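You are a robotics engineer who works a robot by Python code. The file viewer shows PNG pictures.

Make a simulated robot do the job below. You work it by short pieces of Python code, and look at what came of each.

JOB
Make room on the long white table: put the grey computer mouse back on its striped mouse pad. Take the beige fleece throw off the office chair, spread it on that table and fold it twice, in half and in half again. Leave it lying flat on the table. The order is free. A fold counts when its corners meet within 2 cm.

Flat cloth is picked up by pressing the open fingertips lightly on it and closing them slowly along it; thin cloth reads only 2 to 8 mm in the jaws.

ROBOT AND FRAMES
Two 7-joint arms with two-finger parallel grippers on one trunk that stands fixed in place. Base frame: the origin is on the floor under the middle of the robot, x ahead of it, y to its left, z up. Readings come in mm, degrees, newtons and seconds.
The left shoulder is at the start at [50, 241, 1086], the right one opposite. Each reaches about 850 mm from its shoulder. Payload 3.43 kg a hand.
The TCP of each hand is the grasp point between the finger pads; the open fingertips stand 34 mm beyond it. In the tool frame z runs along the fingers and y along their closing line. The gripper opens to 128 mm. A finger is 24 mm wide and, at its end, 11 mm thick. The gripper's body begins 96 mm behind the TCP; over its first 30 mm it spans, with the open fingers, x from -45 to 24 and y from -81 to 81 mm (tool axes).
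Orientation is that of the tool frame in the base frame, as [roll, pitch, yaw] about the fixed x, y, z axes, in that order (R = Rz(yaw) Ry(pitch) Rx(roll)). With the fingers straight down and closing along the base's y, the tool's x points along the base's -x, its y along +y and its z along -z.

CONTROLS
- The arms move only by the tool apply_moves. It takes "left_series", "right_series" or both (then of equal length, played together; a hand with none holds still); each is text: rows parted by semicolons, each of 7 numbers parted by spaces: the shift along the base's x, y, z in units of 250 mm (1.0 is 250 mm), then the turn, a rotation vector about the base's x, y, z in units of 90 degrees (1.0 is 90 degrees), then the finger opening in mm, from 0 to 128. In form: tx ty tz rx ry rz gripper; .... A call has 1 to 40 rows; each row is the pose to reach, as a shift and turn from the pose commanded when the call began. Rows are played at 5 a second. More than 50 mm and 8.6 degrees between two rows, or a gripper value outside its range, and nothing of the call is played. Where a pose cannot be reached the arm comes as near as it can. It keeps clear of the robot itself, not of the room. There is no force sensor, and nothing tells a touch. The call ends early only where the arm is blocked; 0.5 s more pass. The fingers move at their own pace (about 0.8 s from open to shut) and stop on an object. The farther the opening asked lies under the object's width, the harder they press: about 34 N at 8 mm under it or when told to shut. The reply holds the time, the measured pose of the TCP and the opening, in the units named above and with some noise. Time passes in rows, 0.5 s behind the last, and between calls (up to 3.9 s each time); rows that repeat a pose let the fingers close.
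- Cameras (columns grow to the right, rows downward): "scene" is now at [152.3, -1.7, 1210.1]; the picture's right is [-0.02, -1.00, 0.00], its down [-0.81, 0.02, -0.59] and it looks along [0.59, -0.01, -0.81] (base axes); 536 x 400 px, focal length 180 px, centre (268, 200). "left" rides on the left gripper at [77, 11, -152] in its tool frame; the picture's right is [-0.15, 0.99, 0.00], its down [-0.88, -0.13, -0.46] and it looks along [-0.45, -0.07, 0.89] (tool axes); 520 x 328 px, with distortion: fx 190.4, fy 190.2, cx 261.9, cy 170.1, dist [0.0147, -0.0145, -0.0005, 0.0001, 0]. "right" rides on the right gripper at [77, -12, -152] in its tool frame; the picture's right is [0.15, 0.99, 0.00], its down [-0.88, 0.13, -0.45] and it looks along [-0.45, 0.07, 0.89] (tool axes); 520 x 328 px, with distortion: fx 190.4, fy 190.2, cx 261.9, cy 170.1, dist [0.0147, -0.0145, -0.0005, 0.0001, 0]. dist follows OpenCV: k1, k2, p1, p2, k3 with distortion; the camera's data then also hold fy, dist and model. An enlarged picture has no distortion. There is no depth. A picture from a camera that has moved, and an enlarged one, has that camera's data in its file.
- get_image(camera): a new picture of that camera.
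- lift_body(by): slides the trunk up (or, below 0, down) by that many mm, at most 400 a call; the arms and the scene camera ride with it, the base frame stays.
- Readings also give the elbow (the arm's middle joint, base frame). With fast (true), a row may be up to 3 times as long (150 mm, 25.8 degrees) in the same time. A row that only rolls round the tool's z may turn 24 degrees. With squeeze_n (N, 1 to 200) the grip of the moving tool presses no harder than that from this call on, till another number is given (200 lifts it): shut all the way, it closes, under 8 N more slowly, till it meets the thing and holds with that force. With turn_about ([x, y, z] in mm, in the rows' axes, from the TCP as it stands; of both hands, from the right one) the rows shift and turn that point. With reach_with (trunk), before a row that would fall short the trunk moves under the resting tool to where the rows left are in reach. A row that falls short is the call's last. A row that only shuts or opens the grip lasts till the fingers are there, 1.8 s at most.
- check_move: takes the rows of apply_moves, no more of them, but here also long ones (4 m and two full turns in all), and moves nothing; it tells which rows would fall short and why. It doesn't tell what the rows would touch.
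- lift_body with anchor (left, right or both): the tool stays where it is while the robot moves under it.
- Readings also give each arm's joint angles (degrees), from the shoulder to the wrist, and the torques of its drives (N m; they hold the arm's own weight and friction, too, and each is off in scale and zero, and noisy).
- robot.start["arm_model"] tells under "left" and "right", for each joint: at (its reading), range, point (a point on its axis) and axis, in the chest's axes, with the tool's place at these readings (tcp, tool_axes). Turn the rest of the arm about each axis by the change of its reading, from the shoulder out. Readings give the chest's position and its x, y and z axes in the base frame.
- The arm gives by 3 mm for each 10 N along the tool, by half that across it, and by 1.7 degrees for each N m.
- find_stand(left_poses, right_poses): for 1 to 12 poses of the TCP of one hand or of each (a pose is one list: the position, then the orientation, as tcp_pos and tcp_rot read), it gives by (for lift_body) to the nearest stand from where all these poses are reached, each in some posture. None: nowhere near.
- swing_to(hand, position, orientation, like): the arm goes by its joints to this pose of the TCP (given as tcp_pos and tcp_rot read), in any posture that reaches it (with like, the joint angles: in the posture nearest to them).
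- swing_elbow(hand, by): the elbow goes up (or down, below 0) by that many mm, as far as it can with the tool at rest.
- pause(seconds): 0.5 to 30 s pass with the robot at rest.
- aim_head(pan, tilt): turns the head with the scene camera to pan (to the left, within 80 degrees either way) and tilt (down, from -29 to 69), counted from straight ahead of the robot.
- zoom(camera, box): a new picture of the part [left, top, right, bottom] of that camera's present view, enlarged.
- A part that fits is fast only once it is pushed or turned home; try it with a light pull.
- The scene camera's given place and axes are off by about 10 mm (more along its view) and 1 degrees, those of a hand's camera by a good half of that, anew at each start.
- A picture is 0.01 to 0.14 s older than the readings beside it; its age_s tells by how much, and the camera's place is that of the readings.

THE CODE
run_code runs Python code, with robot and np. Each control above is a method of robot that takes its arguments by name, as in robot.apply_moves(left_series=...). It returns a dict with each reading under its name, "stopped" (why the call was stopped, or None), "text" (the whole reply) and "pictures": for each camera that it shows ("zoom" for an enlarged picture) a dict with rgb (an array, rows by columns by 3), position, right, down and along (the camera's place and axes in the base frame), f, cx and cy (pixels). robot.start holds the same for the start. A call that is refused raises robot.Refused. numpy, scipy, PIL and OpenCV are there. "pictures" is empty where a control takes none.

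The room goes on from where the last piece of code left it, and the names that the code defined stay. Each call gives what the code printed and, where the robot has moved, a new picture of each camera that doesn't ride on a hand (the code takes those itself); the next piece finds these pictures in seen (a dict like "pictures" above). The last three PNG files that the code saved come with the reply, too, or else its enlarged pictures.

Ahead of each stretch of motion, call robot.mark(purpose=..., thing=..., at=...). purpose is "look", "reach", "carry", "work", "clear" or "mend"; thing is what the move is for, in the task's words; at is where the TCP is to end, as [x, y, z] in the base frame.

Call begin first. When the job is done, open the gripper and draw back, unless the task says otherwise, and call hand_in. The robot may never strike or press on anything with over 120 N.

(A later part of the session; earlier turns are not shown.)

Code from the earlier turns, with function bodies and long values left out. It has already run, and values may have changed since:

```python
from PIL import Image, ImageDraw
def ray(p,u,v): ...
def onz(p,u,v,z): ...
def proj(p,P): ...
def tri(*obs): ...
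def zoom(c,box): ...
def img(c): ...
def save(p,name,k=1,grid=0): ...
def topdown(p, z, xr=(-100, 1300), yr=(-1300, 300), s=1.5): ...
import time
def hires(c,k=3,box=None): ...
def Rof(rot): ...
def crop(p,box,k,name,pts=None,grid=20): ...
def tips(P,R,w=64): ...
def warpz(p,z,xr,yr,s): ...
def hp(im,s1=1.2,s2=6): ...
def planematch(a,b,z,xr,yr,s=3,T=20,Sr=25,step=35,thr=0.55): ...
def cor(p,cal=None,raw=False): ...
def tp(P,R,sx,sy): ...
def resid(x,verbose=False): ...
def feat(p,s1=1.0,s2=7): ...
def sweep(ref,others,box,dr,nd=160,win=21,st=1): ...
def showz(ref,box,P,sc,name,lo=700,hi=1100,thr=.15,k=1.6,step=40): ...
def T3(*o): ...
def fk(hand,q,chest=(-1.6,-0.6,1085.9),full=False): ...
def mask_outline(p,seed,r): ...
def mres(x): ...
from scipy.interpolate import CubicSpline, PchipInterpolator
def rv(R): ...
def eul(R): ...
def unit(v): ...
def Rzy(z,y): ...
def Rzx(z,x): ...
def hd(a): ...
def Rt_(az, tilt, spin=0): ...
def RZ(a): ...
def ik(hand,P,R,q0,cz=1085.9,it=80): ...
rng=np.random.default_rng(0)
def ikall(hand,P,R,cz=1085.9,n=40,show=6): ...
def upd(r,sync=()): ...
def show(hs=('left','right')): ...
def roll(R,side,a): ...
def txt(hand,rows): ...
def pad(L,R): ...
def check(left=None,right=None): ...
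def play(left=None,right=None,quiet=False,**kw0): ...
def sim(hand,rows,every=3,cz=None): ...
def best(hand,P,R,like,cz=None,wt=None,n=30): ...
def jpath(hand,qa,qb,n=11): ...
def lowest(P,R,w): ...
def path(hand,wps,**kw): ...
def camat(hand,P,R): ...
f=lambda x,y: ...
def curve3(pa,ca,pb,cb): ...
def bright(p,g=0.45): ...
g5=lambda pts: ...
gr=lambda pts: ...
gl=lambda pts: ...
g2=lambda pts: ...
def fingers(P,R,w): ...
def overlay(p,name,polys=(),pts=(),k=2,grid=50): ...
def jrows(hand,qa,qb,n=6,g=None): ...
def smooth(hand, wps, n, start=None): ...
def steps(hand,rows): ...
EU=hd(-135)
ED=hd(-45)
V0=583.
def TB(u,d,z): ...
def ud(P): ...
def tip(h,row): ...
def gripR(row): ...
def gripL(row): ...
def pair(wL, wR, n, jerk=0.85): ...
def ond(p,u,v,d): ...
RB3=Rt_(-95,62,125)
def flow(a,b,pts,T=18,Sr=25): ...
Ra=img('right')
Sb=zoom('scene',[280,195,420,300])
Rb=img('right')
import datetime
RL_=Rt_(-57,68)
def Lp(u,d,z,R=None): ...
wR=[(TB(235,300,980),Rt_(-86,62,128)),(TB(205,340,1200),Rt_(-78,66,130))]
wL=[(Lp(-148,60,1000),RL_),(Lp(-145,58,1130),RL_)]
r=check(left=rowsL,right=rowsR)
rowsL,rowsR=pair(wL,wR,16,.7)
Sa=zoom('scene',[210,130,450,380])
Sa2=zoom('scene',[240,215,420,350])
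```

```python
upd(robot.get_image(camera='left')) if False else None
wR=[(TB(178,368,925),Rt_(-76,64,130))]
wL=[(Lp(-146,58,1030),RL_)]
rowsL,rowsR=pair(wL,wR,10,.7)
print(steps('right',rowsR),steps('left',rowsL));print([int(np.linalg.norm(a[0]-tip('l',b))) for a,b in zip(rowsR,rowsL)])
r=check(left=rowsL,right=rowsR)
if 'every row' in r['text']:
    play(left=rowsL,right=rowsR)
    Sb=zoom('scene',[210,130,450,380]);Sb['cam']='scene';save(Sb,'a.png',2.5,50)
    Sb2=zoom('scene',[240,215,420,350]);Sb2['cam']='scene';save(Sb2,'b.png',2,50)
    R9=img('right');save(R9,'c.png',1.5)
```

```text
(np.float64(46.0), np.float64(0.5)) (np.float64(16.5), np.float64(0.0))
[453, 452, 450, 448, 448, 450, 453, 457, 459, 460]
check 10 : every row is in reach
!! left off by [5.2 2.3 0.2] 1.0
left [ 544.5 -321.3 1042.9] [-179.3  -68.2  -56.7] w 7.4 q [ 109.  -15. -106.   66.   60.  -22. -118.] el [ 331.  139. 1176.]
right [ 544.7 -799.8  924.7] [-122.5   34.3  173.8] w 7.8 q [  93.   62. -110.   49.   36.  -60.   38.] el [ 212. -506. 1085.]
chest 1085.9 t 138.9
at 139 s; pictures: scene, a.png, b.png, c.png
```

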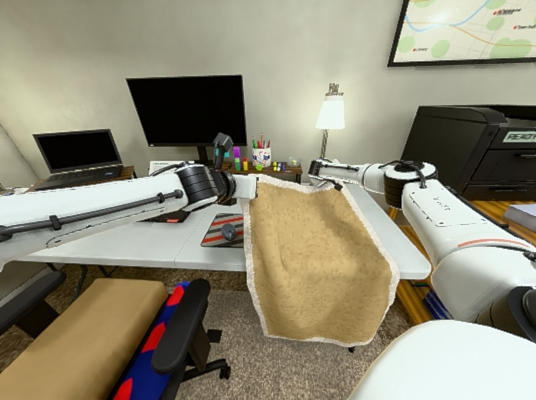

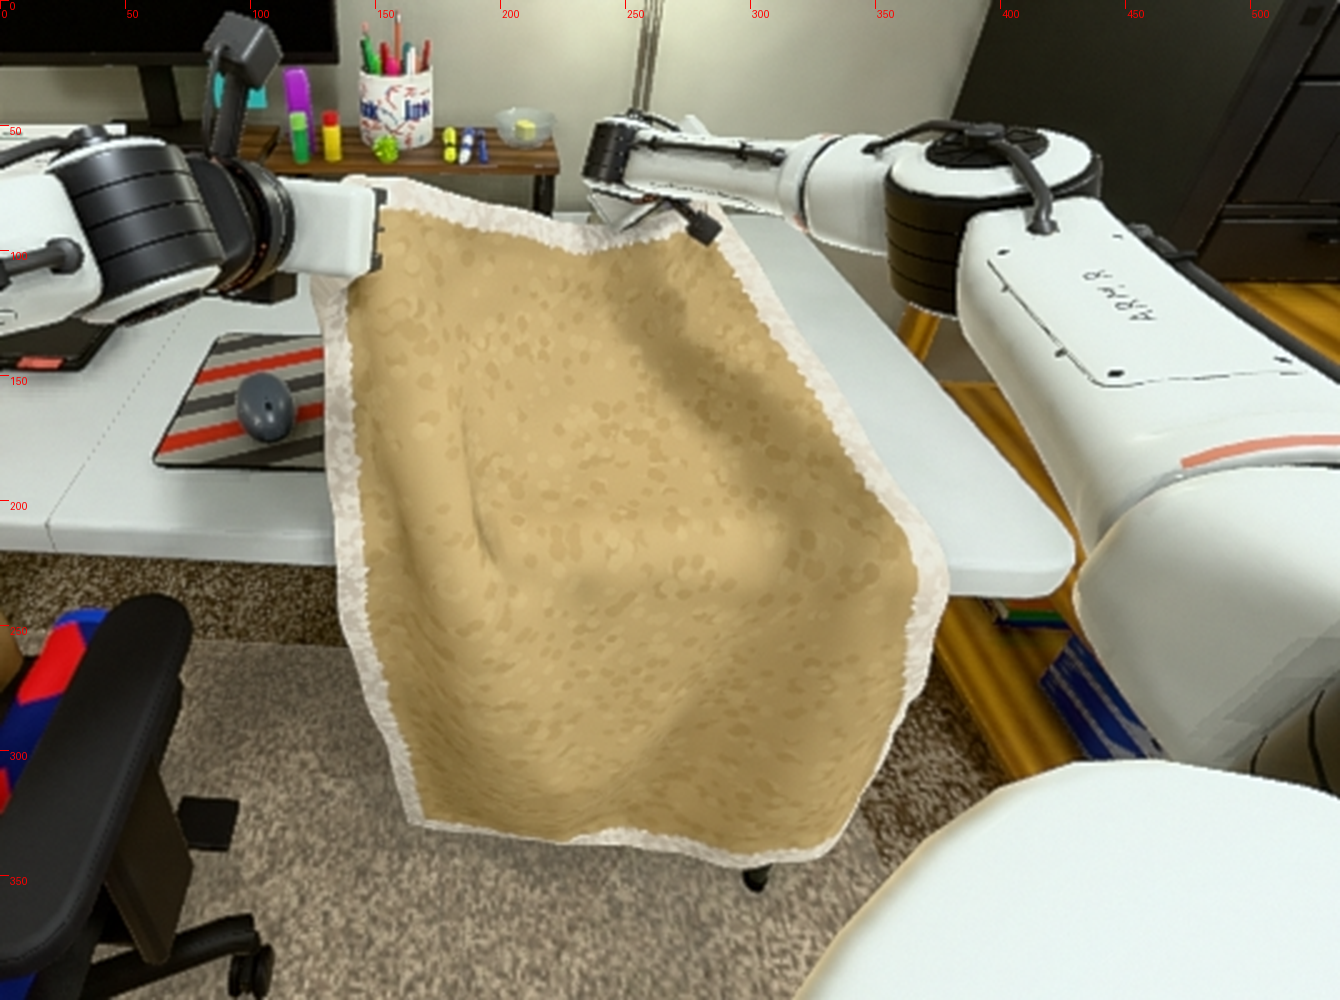

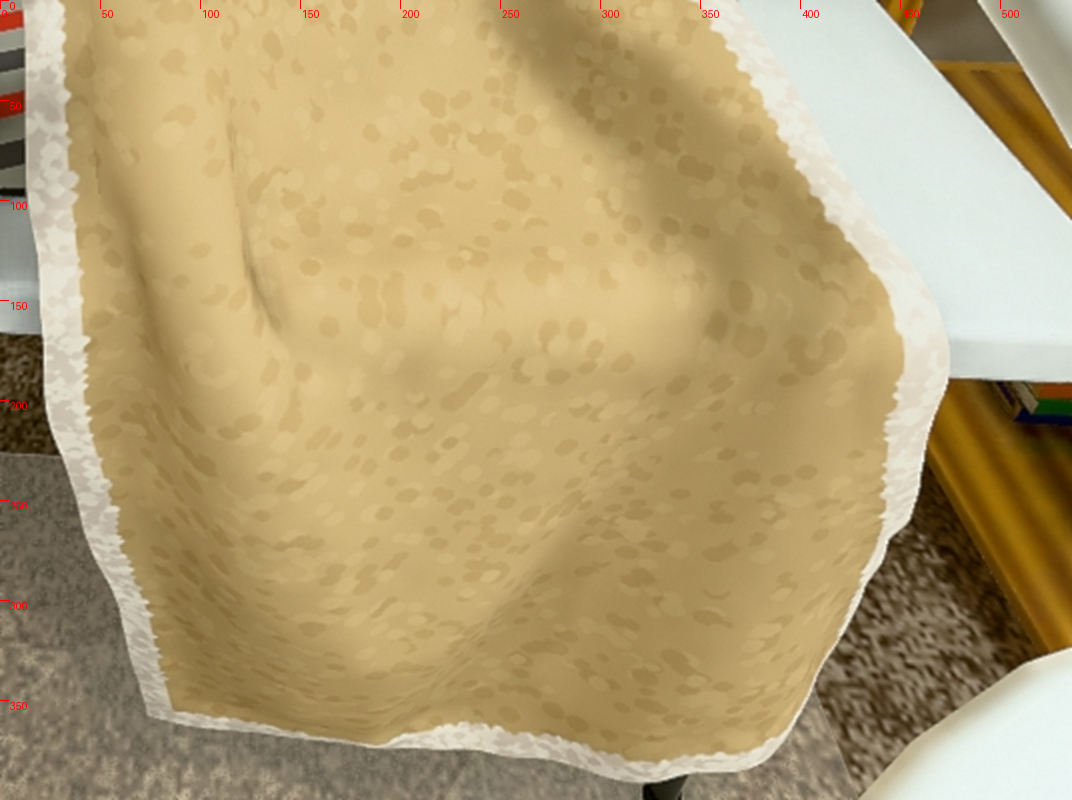

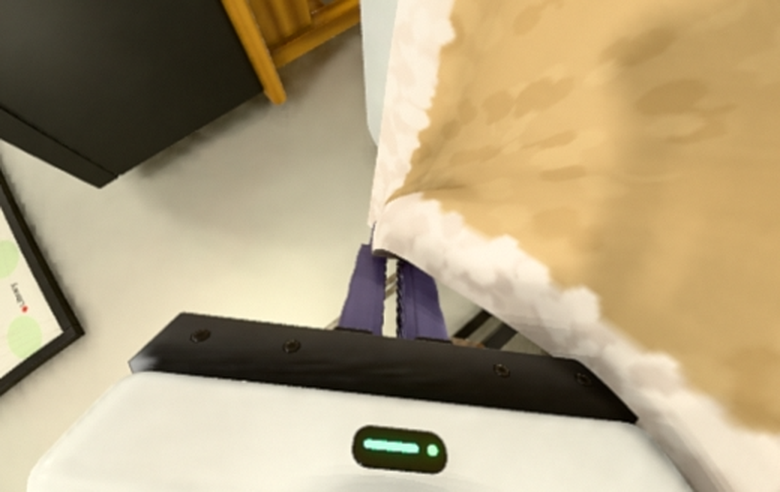

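```python
import os;print(os.cpu_count())
class Cloth:
    # table frame (u,d,z) in mm; batch of B parameter sets; j=0 is the held (far) edge, i=0 the left edge
    def __init__(s,mu,c,W=570,L=860,nx=19,ny=28,r=12.):
        s.mu=np.array(mu,float);s.c=np.array(c,float);s.B=len(mu);s.W,s.L,s.nx,s.ny,s.r=W,L,nx,ny,r
        s.hx=W/(nx-1);s.hy=L/(ny-1);s.dt=0.002;s.damp=0.6
        s.x=np.zeros((3,s.B,nx,ny));s.v=np.zeros_like(s.x);s.w=np.ones((1,nx,ny));s.pins={}
        a=slice;hd_=np.hypot(s.hx,s.hy);s.cons=[]
        for k in(0,1):
            s.cons.append(((a(k,nx-1,2),a(None)),(a(k+1,nx,2),a(None)),s.hx,1))
            s.cons.append(((a(None),a(k,ny-1,2)),(a(None),a(k+1,ny,2)),s.hy,1))
        for k in(0,1):
            s.cons.append(((a(k,nx-1,2),a(0,ny-1)),(a(k+1,nx,2),a(1,ny)),hd_,.3))
            s.cons.append(((a(k,nx-1,2),a(1,ny)),(a(k+1,nx,2),a(0,ny-1)),hd_,.3))
    def bend(s):
        x=s.x;f=np.zeros_like(x)
        d=(x[:,:,2:]-2*x[:,:,1:-1]+x[:,:,:-2])/s.hx**4;f[:,:,2:]-=d;f[:,:,:-2]-=d;f[:,:,1:-1]+=2*d
        d=(x[...,2:]-2*x[...,1:-1]+x[...,:-2])/s.hy**4;f[...,2:]-=d;f[...,:-2]-=d;f[...,1:-1]+=2*d
        d=2*(x[:,:,1:,1:]-x[:,:,1:,:-1]-x[:,:,:-1,1:]+x[:,:,:-1,:-1])/(s.hx*s.hy)**2
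        f[:,:,1:,1:]-=d;f[:,:,:-1,:-1]-=d;f[:,:,1:,:-1]+=d;f[:,:,:-1,1:]+=d
        return f*(9810*s.c**3)[None,:,None,None]
    def contact(s,x,x0):
        rr=22.;q=np.stack([np.minimum(x[0],466-rr),np.maximum(x[1],3+rr),np.clip(x[2],695+rr,740-rr)])
        n=x-q;dist=np.sqrt((n*n).sum(0))+1e-9;pen=np.maximum(rr+s.r-dist,0)*s.w;n/=dist
        x+=n*pen;t=x-x0;t-=n*(t*n).sum(0);tl=np.sqrt((t*t).sum(0))+1e-12
        x-=t*np.minimum(1,s.mu[:,None,None]*pen/tl)
        np.maximum(x[2],22,out=x[2])
    def step(s,tg):
        dt=s.dt;a=s.bend();a[2]-=9810
        s.v+=a*dt;s.v*=1-s.damp*dt
        lap=np.zeros_like(s.v);d=s.v[:,:,1:]-s.v[:,:,:-1];lap[:,:,1:]-=d;lap[:,:,:-1]+=d;d=s.v[...,1:]-s.v[...,:-1];lap[...,1:]-=d;lap[...,:-1]+=d;s.v+=.03*lap
        x0=s.x;x=x0+s.v*dt
        for (i,j),p in tg.items(): x[:,:,i,j]=np.asarray(p)[:,None]
        for it in range(2):
            for A,Bb,h,k in s.cons:
                ia=(slice(None),slice(None))+A;ib=(slice(None),slice(None))+Bb
                d=x[ib]-x[ia];l=np.sqrt((d*d).sum(0));wa=s.w[(slice(None),)+A];wb=s.w[(slice(None),)+Bb]
                d*=k*(l-h)/l/np.maximum(wa+wb,1e-9);x[ia]+=d*wa;x[ib]-=d*wb
        if hasattr(s,'selfc'): s.selfc(x,x0)
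        s.contact(x,x0);s.v=(x-x0)/dt;s.x=x
    def run(s,paths,T,hold=0):
        s.w=np.ones((1,s.nx,s.ny));sp={}
        for k,pts in paths.items():
            s.w[0,k[0],k[1]]=0;P=np.array([s.x[:,:,k[0],k[1]].mean(1)]+list(pts),float);sp[k]=PchipInterpolator(np.linspace(0,1,len(P)),P)
        n=int(T/s.dt);t=np.arange(1,n+1)/n;t=t-np.sin(2*np.pi*t)/(2*np.pi)*.7;tr={k:f(t) for k,f in sp.items()}
        for i in range(n+int(hold/s.dt)): s.step({k:v[min(i,n-1)] for k,v in tr.items()})
        return s.x.copy()
def toB(X): return X[0][...,None]*EU+(X[1][...,None]+V0)*ED+X[2][...,None]*np.array([0,0,1.])
def drawcloth(p,X,b,k=1.5,im=None,col=(255,0,0)):
    im=im or Image.fromarray(p['rgb']).resize((int(p['rgb'].shape[1]*k),int(p['rgb'].shape[0]*k)));d=ImageDraw.Draw(im)
    P=toB(X[:,b]);uv=(proj(cor(p),P)+.5)*k
    d.line([tuple(x) for x in np.r_[uv[0,:],uv[:,-1],uv[-1,::-1],uv[::-1,0]]],fill=col,width=1);return im
mus=[.2,.3,.4,.5,.65,.8]
t0=time.time()
C=Cloth(mus,[50]*6)
I,J=np.meshgrid(np.arange(C.nx),np.arange(C.ny),indexing='ij')
C.x[0]=-170+I*C.hx;C.x[1]=-20+rng.normal(0,.5,I.shape);C.x[2]=1050-J*C.hy
KL=(0,0);KR=(C.nx-3,0)
XS={}
XS['a']=C.run({KL:[(-170,61,1049)],KR:[(322,16,1042)]},1,1)
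C.run({KL:[(-170,61,909)],KR:[(322,16,902)]},1.5,.3)
XS['b']=C.run({KL:[(-170,58,909),(-168,52,909)],KR:[(303,110,850),(243,300,805)]},2.6,1.5)
XS['c']=C.run({KL:[(-168,52,909)],KR:[(244,275,792)]},.8,1)
XS['d']=C.run({KL:[(-168,52,909)],KR:[(250,245,790)]},.8,1)
XS['e']=C.run({KL:[(-165,48,1000),(-163,48,1130)],KR:[(235,300,980),(205,340,1200)]},3.2,2)
XS['f']=C.run({KL:[(-163,48,1030)],KR:[(178,368,925)]},2,1.5)
print(time.time()-t0)
def redge(X):
    o=[]
    for b in range(X.shape[1]):
        e=X[:,b,-1,:];j=np.argmax(e[2]<735);o.append((int(e[0,j]),int(j*C.hy)))
    return o
for k_ in XS: print(k_,redge(XS[k_]))
cols=[(255,0,0),(255,140,0),(0,160,0),(0,200,255),(0,0,255),(255,0,255)]
for p,k_,n in((Sa,'e','a.png'),(Sb,'f','b.png')):
    im=None
    for b in range(6): im=drawcloth(p,XS[k_],b,2.5,im,cols[b])
    im.save(n)
```

```text
2
33.73390078544617
a [(383, 318), (383, 318), (383, 318), (384, 318), (385, 318), (386, 318)]
b [(396, 350), (394, 350), (385, 318), (384, 318), (384, 318), (384, 318)]
c [(386, 318), (386, 318), (386, 318), (386, 318), (384, 318), (384, 318)]
d [(373, 286), (375, 286), (375, 286), (376, 286), (378, 286), (379, 286)]
e [(491, 637), (487, 637), (484, 637), (482, 637), (478, 637), (462, 605)]
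f [(368, 445), (384, 477), (392, 477), (398, 477), (404, 477), (410, 509)]
at 139 s; pictures: a.png, b.png
```

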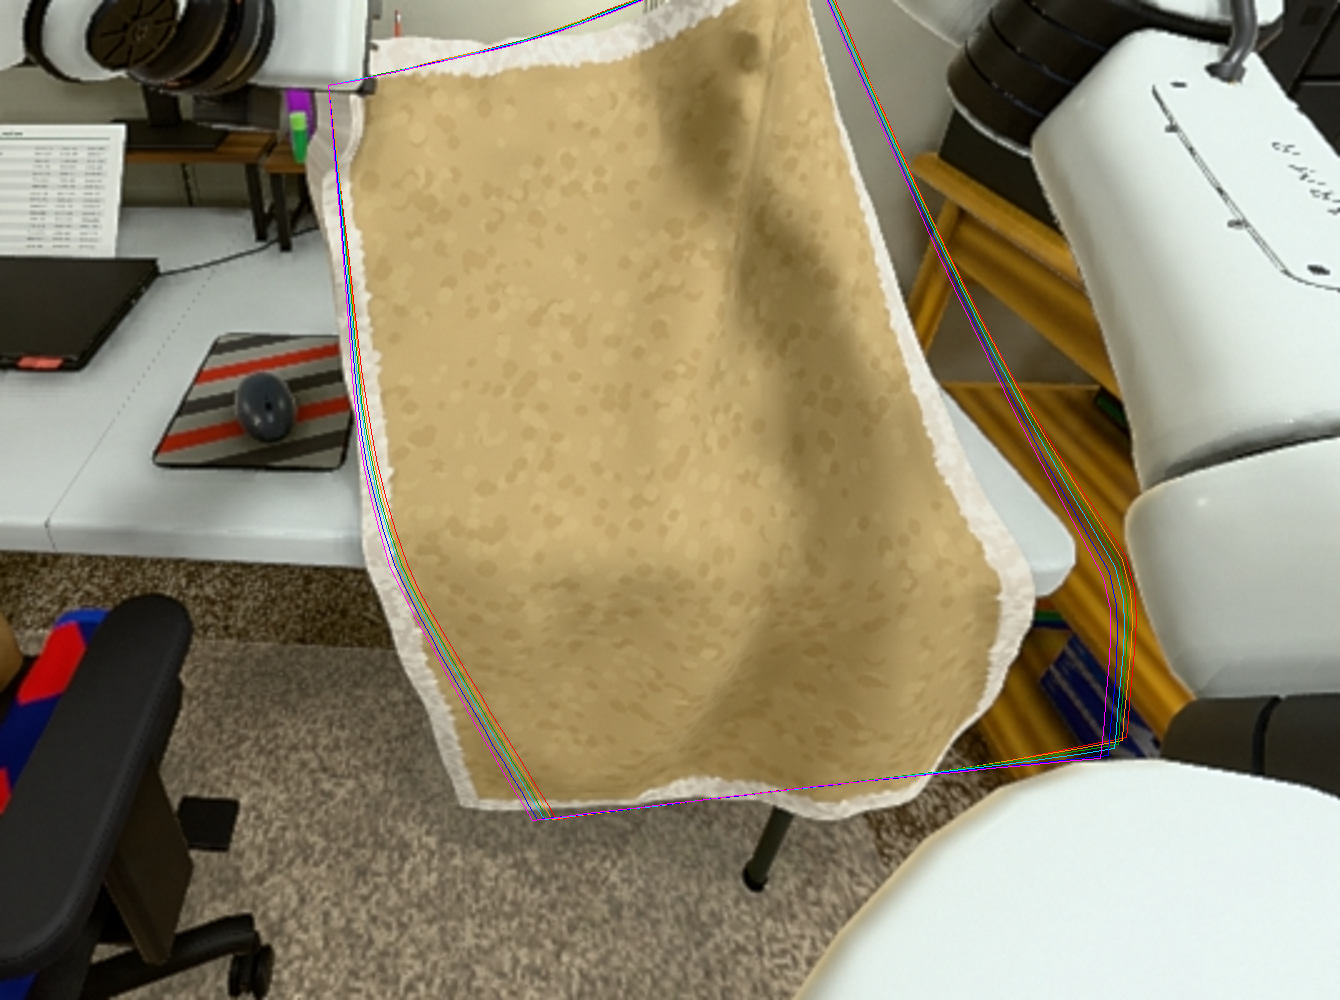

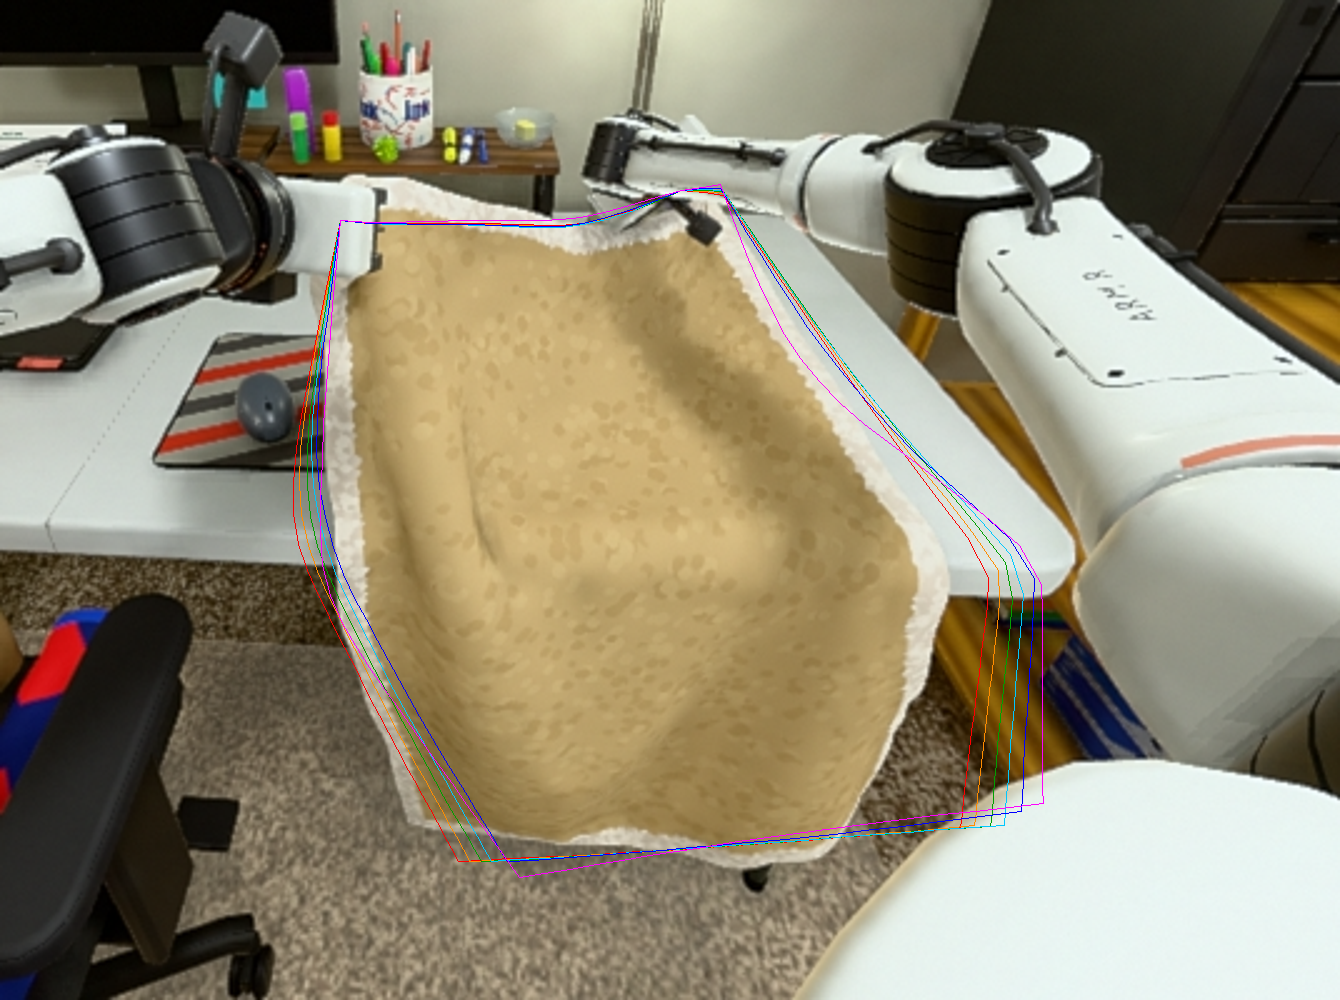

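```python
HSf=hires('scene',4,[225,160,420,360]);HRf=hires('right',2,[200,0,520,240]);HLf=hires('left',3,[200,60,520,240])
save(HSf,'a.png',1.4,50);save(HRf,'b.png',1.8,50);save(HLf,'c.png',1.4,50)
```

```text
at 139 s; pictures: a.png, b.png, c.png
```

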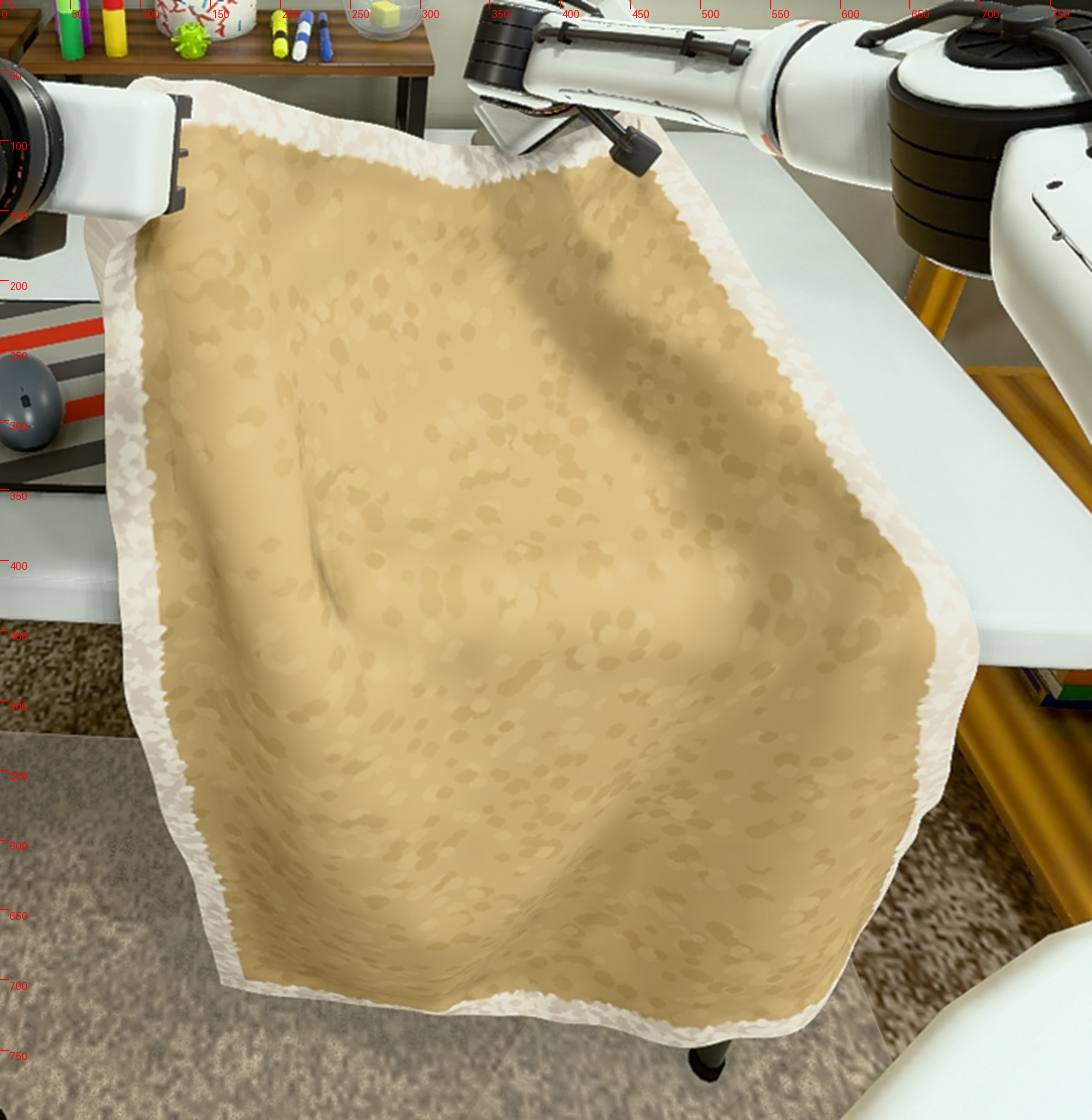

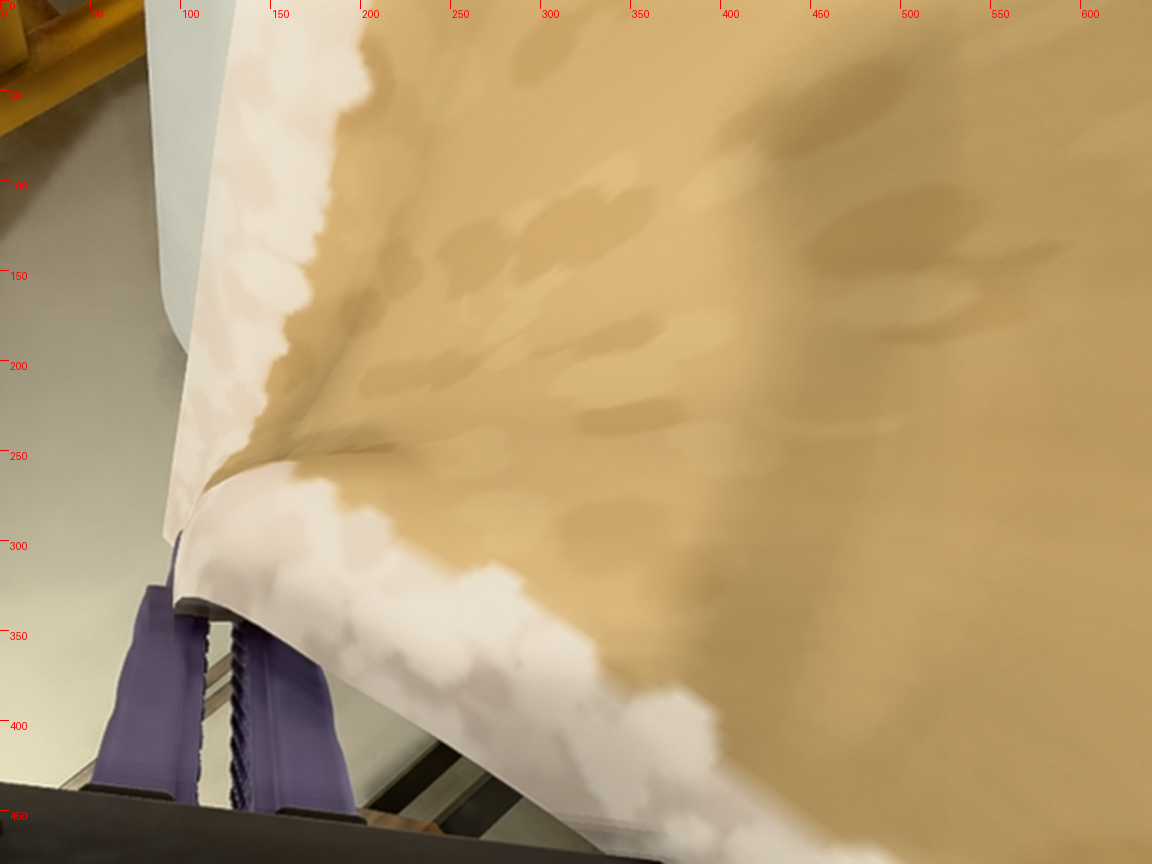

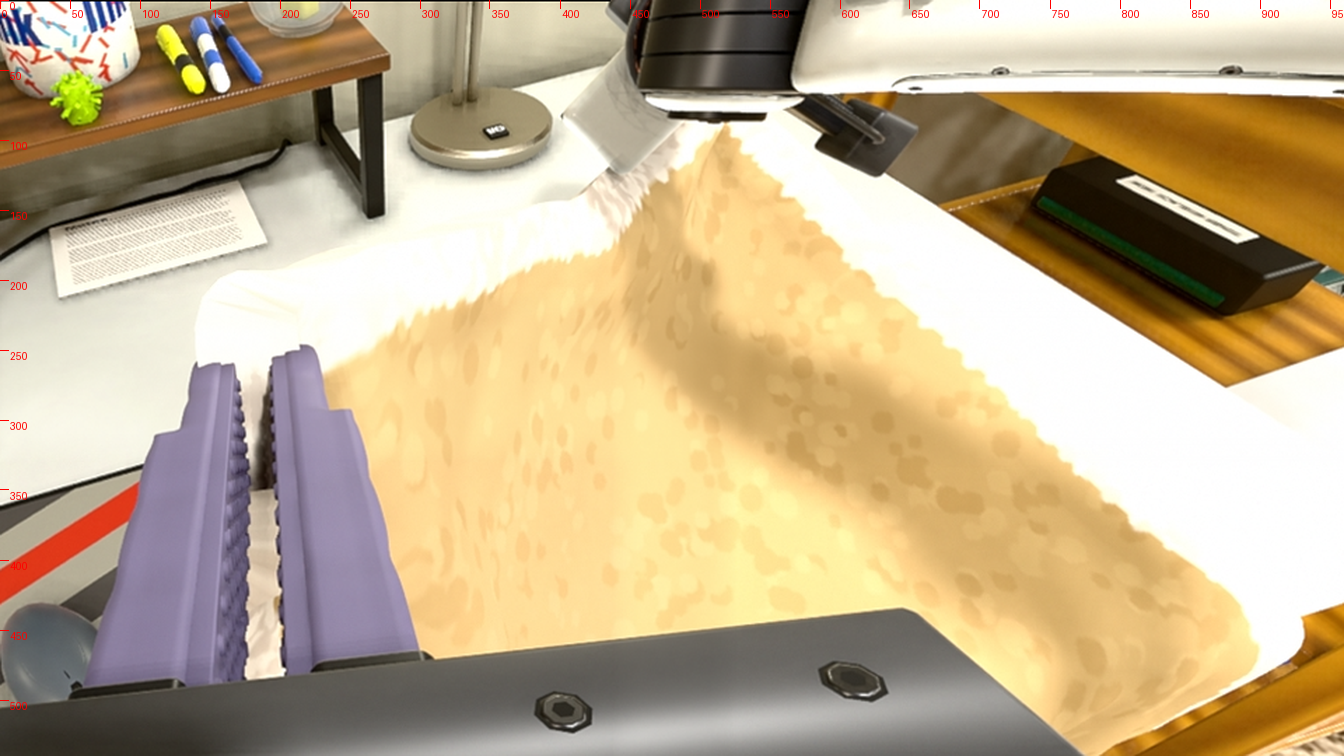

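```python
def showud(ref,box,P,sc,name,**kw): showz(ref,box,ud(P),sc,name,**kw)
box=(200,90,720,490)
P,sc=sweep(HSf,[HLf],box,(450,1000),nd=260,win=19)
showud(HSf,box,P,sc,'a.png',lo=730,hi=1000,thr=.35,k=2.2,step=26)
im=Image.open('a.png');w=im.width//2;im.crop((0,0,w,im.height)).save('a.png');im.crop((w,0,2*w,im.height)).resize((w//2,im.height//2)).save('b.png')
```

```text
at 139 s; pictures: a.png, b.png
```

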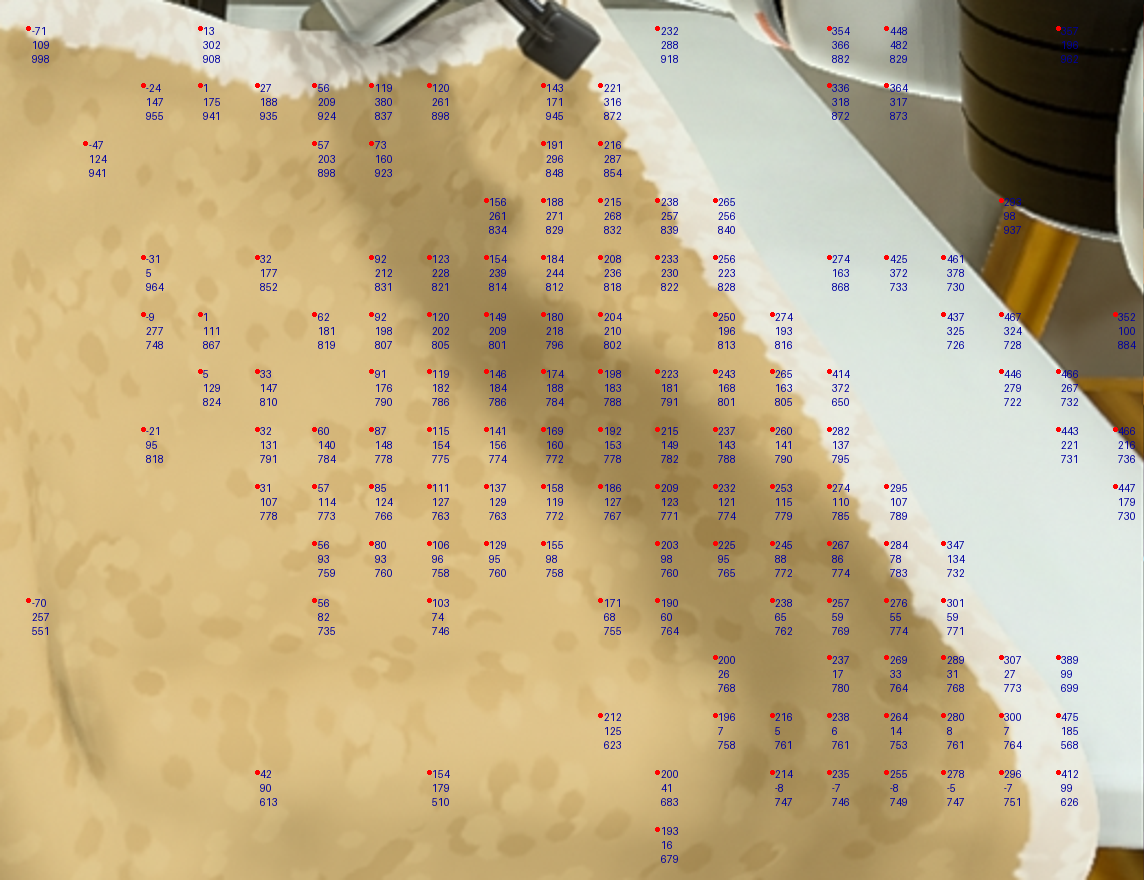

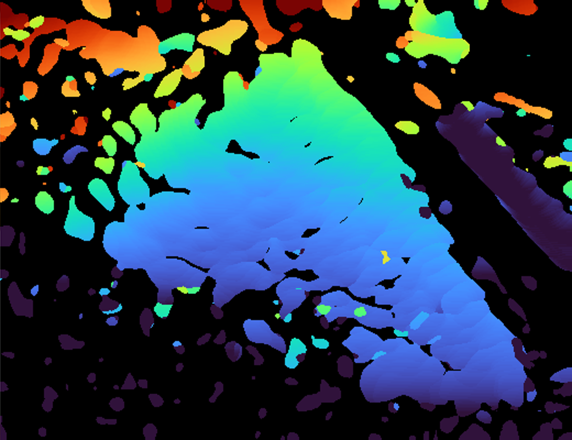

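```python
def cstep(s,tg):
    dt=s.dt;a=s.bend();a[2]-=9810
    s.v+=a*dt;s.v*=1-s.damp*dt
    lap=np.zeros_like(s.v);d=s.v[:,:,1:]-s.v[:,:,:-1];lap[:,:,1:]-=d;lap[:,:,:-1]+=d;d=s.v[...,1:]-s.v[...,:-1];lap[...,1:]-=d;lap[...,:-1]+=d;s.v+=.02*lap
    x0=s.x;x=x0+s.v*dt
    for (i,j),p in tg.items(): x[:,:,i,j]=np.asarray(p)[:,None]
    for n,(A,Bb,h,k) in list(enumerate(s.cons))+list(enumerate(s.cons[:4])):
        ia=(slice(None),slice(None))+A;ib=(slice(None),slice(None))+Bb
        d=x[ib]-x[ia];l=np.sqrt((d*d).sum(0));wa=s.w[(slice(None),)+A];wb=s.w[(slice(None),)+Bb];e=l-h
        if n>=4: e=np.where(e>0,e,e*.15)*s.ks[:,None,None]
        else: e=np.where(e>0,e,e*.15)
        d*=e/l/np.maximum(wa+wb,1e-9);x[ia]+=d*wa;x[ib]-=d*wb
    if hasattr(s,'selfc'): s.selfc(x,x0)
    s.contact(x,x0);s.v=(x-x0)/dt;s.x=x
Cloth.step=cstep
PH_=ud(P)[(sc>.45)];PH_=PH_[(PH_[:,1]>20)&(PH_[:,1]<300)&(PH_[:,0]>30)&(PH_[:,0]<290)&(PH_[:,2]>750)&(PH_[:,2]<900)&(PH_[:,2]<790+PH_[:,1]*.35)][::20]
from scipy.interpolate import LinearNDInterpolator
def replay(C):
    I,J=np.meshgrid(np.arange(C.nx),np.arange(C.ny),indexing='ij')
    C.x[0]=-170+I*C.hx;C.x[1]=-20+rng.normal(0,.5,I.shape);C.x[2]=1050-J*C.hy;XS={}
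    KL=(0,0);KR=(C.nx-2,0)
    C.run({KL:[(-170,61,909)],KR:[(345,20,902)]},.8,.3)
    XS['b']=C.run({KL:[(-170,58,909),(-168,52,909)],KR:[(322,120,845),(258,320,797)]},2.6,.6)
    XS['d']=C.run({KL:[(-168,52,909)],KR:[(265,265,782)]},1,.3)
    XS['e']=C.run({KL:[(-165,48,1000),(-163,48,1130)],KR:[(248,322,972),(215,362,1192)]},3.2,1.2)
    XS['f']=C.run({KL:[(-163,48,1030)],KR:[(188,390,917)]},2,1)
    return XS
def hfit(X,b):
    Q=X[:,b].reshape(3,-1).T;Q=Q[(Q[:,1]>-5)&(Q[:,2]>740)];z=LinearNDInterpolator(Q[:,:2],Q[:,2])(PH_[:,:2])+9;e=z-PH_[:,2];return round(float(np.nanmean(e)),1),round(float(np.nanstd(e)),1)
par=[(m,c,k) for c,k in((30,.01),(30,.1),(45,.01),(45,.1)) for m in(.25,.4,.6)]
t0=time.time();C=Cloth([p[0] for p in par],[p[1] for p in par],r=10);C.ks=np.array([p[2] for p in par]);XS=replay(C);print(time.time()-t0)
for b,p in enumerate(par): print(p,hfit(XS['f'],b),[redge(XS[k_])[b] for k_ in 'bdef'])
for p,k_,n in((Sa,'e','a.png'),(Sb,'f','b.png')):
    ims=[]
    for g in range(4):
        im=None
        for b in range(3): im=drawcloth(p,XS[k_],g*3+b,1.5,im,cols[[0,2,4][b]])
        ims.append(np.array(im)[:,120:720])
    Image.fromarray(np.vstack([np.hstack(ims[:2]),np.hstack(ims[2:])])).save(n)
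```

```text
27.16207480430603
(0.25, 30, 0.01) (20.3, 14.9) [(303, 318), (302, 286), (276, 605), (255, 445)]
(0.4, 30, 0.01) (12.2, 14.6) [(309, 318), (309, 286), (278, 573), (263, 445)]
(0.6, 30, 0.01) (-9.4, 13.0) [(317, 318), (316, 286), (283, 573), (278, 477)]
(0.25, 30, 0.1) (-0.7, 17.1) [(338, 318), (345, 286), (373, 605), (334, 445)]
(0.4, 30, 0.1) (-6.7, 15.6) [(339, 318), (346, 286), (367, 605), (350, 477)]
(0.6, 30, 0.1) (-19.6, 15.5) [(342, 318), (344, 286), (353, 573), (360, 477)]
(0.25, 45, 0.01) (23.5, 13.8) [(306, 350), (303, 286), (276, 605), (254, 445)]
(0.4, 45, 0.01) (16.6, 13.6) [(312, 350), (310, 286), (279, 605), (262, 445)]
(0.6, 45, 0.01) (0.9, 12.5) [(319, 318), (318, 286), (284, 605), (276, 477)]
(0.25, 45, 0.1) (-0.2, 16.2) [(344, 318), (350, 286), (379, 605), (337, 445)]
(0.4, 45, 0.1) (-6.0, 15.0) [(345, 318), (352, 286), (375, 605), (352, 477)]
(0.6, 45, 0.1) (-16.5, 14.6) [(349, 318), (350, 286), (362, 573), (361, 477)]
at 139 s; pictures: a.png, b.png
```

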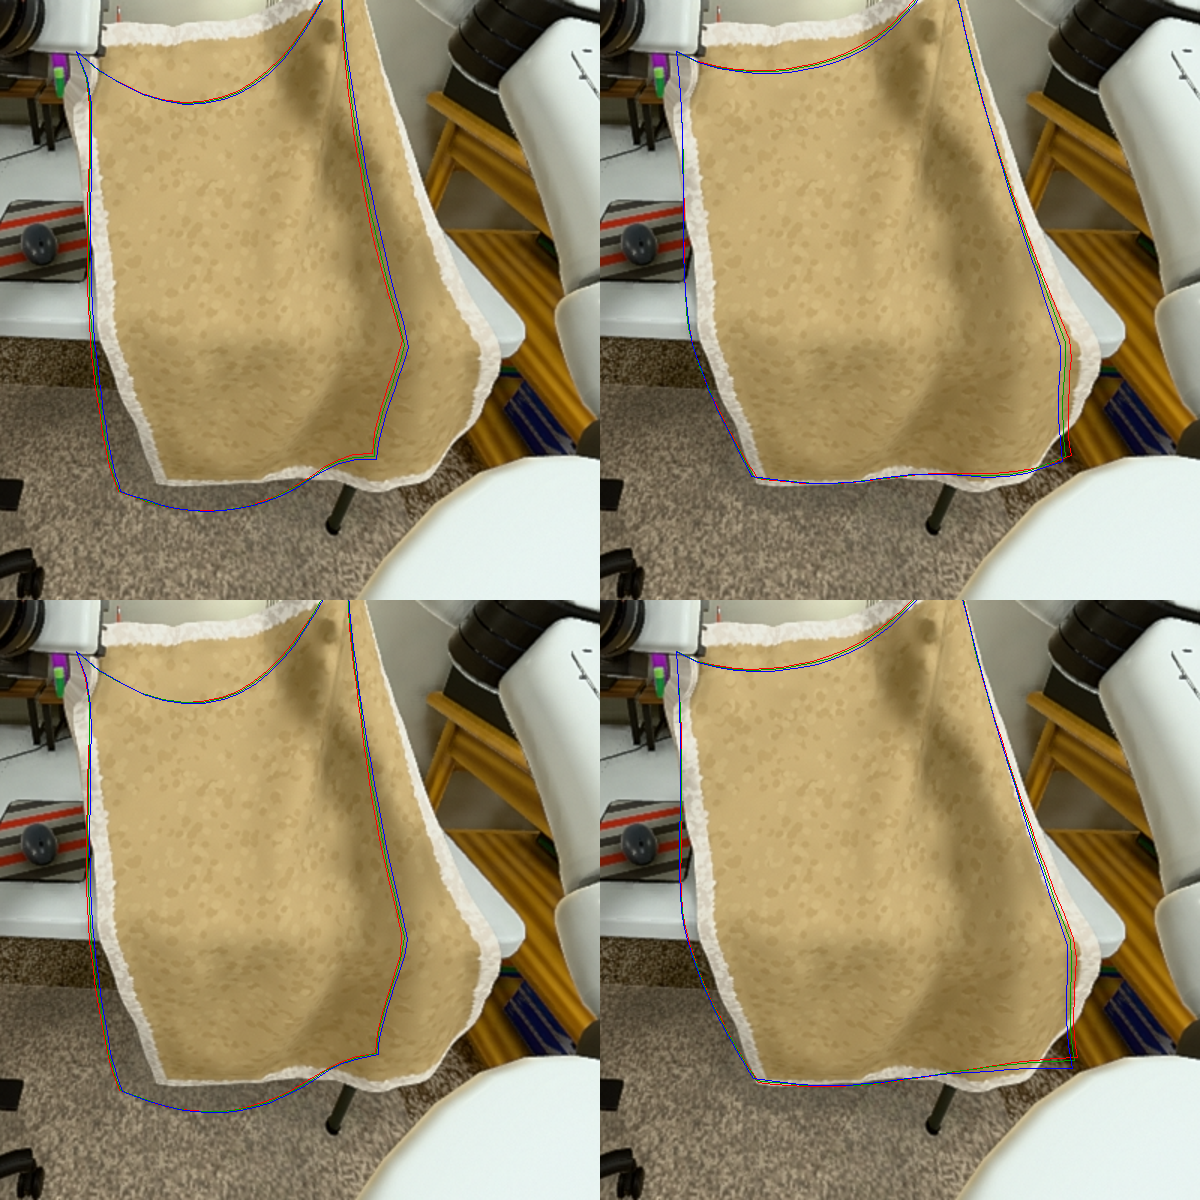

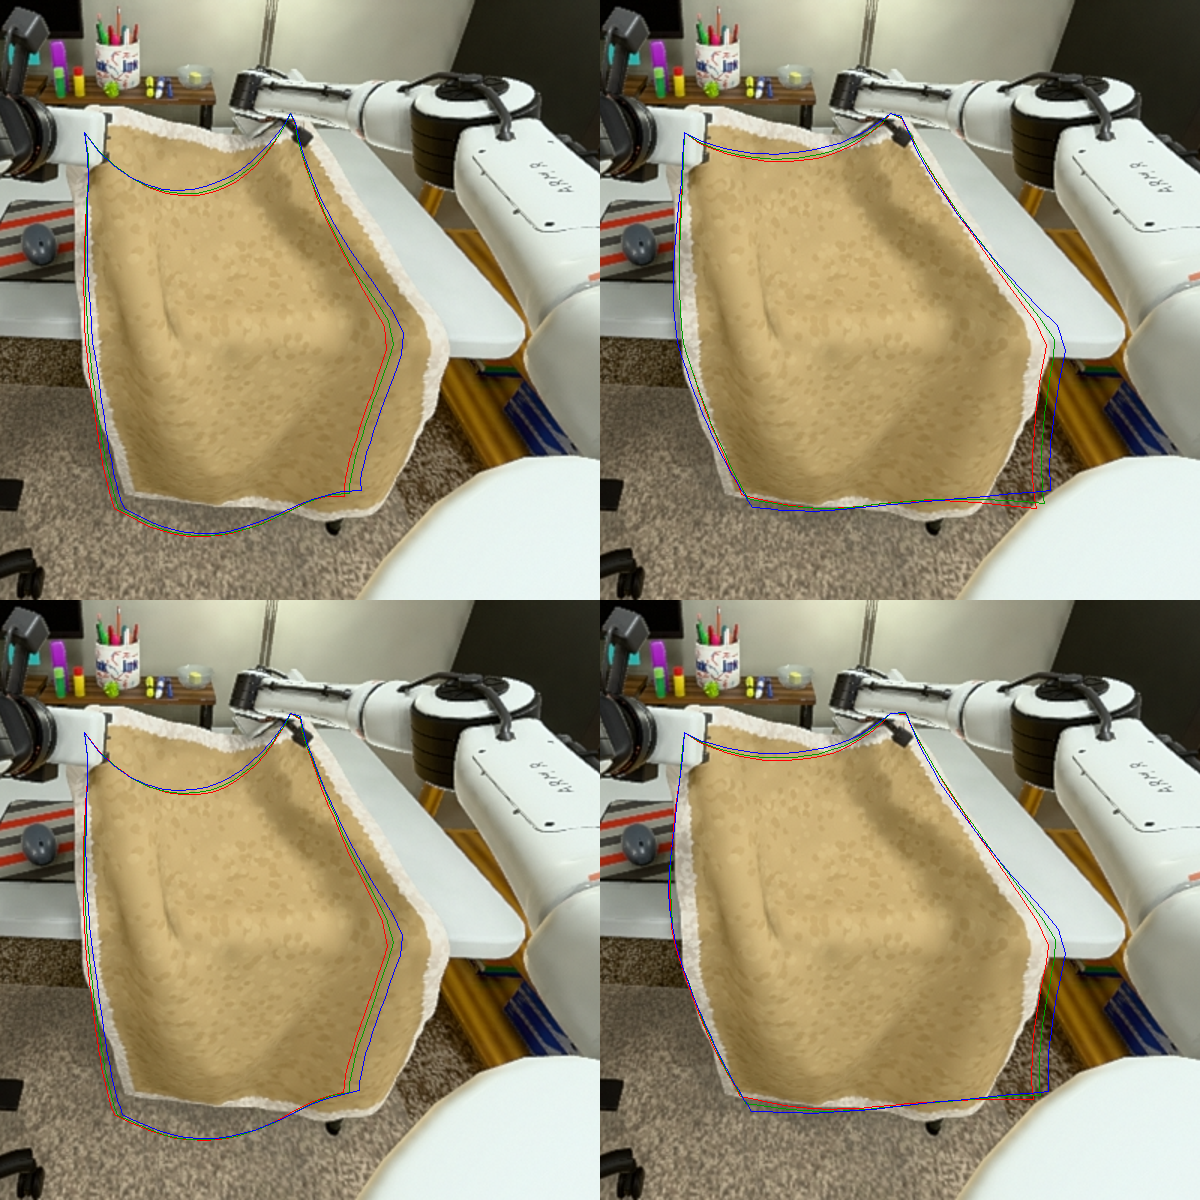

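```python
par=[(m,c,k) for c,k in((15,.15),(22,.15),(22,.4),(32,.25)) for m in(.15,.28,.45)]
t0=time.time();C=Cloth([p[0] for p in par],[p[1] for p in par],W=575,L=860,r=10);C.ks=np.array([p[2] for p in par]);XS=replay(C);print(time.time()-t0)
for b,p in enumerate(par): print(p,hfit(XS['f'],b),[redge(XS[k_])[b][0] for k_ in 'bdef'])
print('obs e',ud(ond(cor(Sa),412,243,-10)),'f',ud(ond(cor(Sb),379,235,-10)))
ims=[]
for p,k_ in((Sa,'e'),(Sb,'f')):
    row=[]
    for g in range(4):
        im=None
        for b in range(3): im=drawcloth(p,XS[k_],g*3+b,1.1,im,cols[[0,2,4][b]])
        row.append(np.array(im)[:,110:520])
    ims.append(np.hstack(row))
Image.fromarray(np.vstack(ims)).save('a.png')
```

```text
26.38664937019348
(0.15, 15, 0.15) (4.2, 19.3) [352, 346, 390, 329]
(0.28, 15, 0.15) (-0.8, 17.6) [343, 350, 386, 350]
(0.45, 15, 0.15) (-8.1, 15.7) [344, 349, 381, 362]
(0.15, 22, 0.15) (3.0, 18.8) [354, 348, 394, 332]
(0.28, 22, 0.15) (-1.6, 17.4) [345, 352, 390, 353]
(0.45, 22, 0.15) (-8.9, 15.5) [345, 351, 383, 364]
(0.15, 22, 0.4) (6.1, 16.7) [377, 359, 448, 359]
(0.28, 22, 0.4) (1.1, 15.3) [372, 363, 432, 371]
(0.45, 22, 0.4) (-8.5, 13.4) [361, 365, 427, 383]
(0.15, 32, 0.25) (4.2, 16.6) [369, 356, 421, 346]
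(0.28, 32, 0.25) (-0.5, 15.0) [365, 360, 417, 366]
(0.45, 32, 0.25) (-8.2, 13.1) [357, 362, 412, 376]
obs e [410.29 -10.   703.39] f [337.18 -10.   724.22]
at 139 s; pictures: a.png
```

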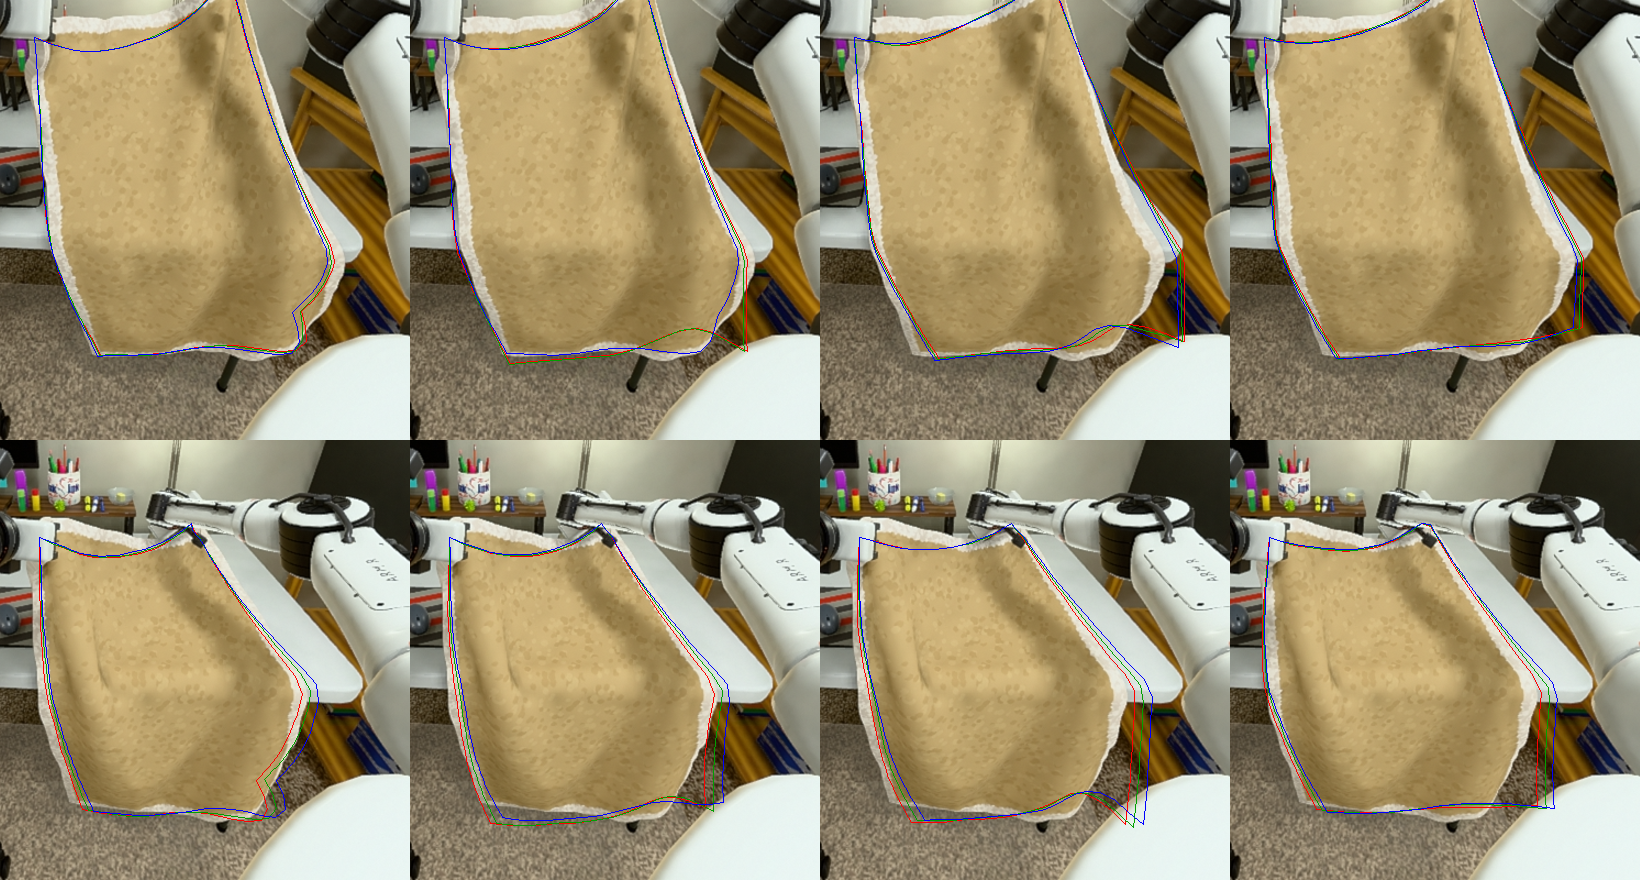

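```python
show()
p=img('scene'); save(p,'s.png',2)
pl=img('left'); save(pl,'l.png',2)
pr=img('right'); save(pr,'r.png',2)
```

```text
left [ 544.5 -321.3 1042.9] [-179.3  -68.2  -56.7] w 7.4 q [ 109.  -15. -106.   66.   60.  -22. -118.] el [ 331.  139. 1176.]
right [ 544.7 -799.8  924.7] [-122.5   34.3  173.8] w 7.8 q [  93.   62. -110.   49.   36.  -60.   38.] el [ 212. -506. 1085.]
chest 1085.9 t 138.9
at 139 s; pictures: s.png, l.png, r.png
```

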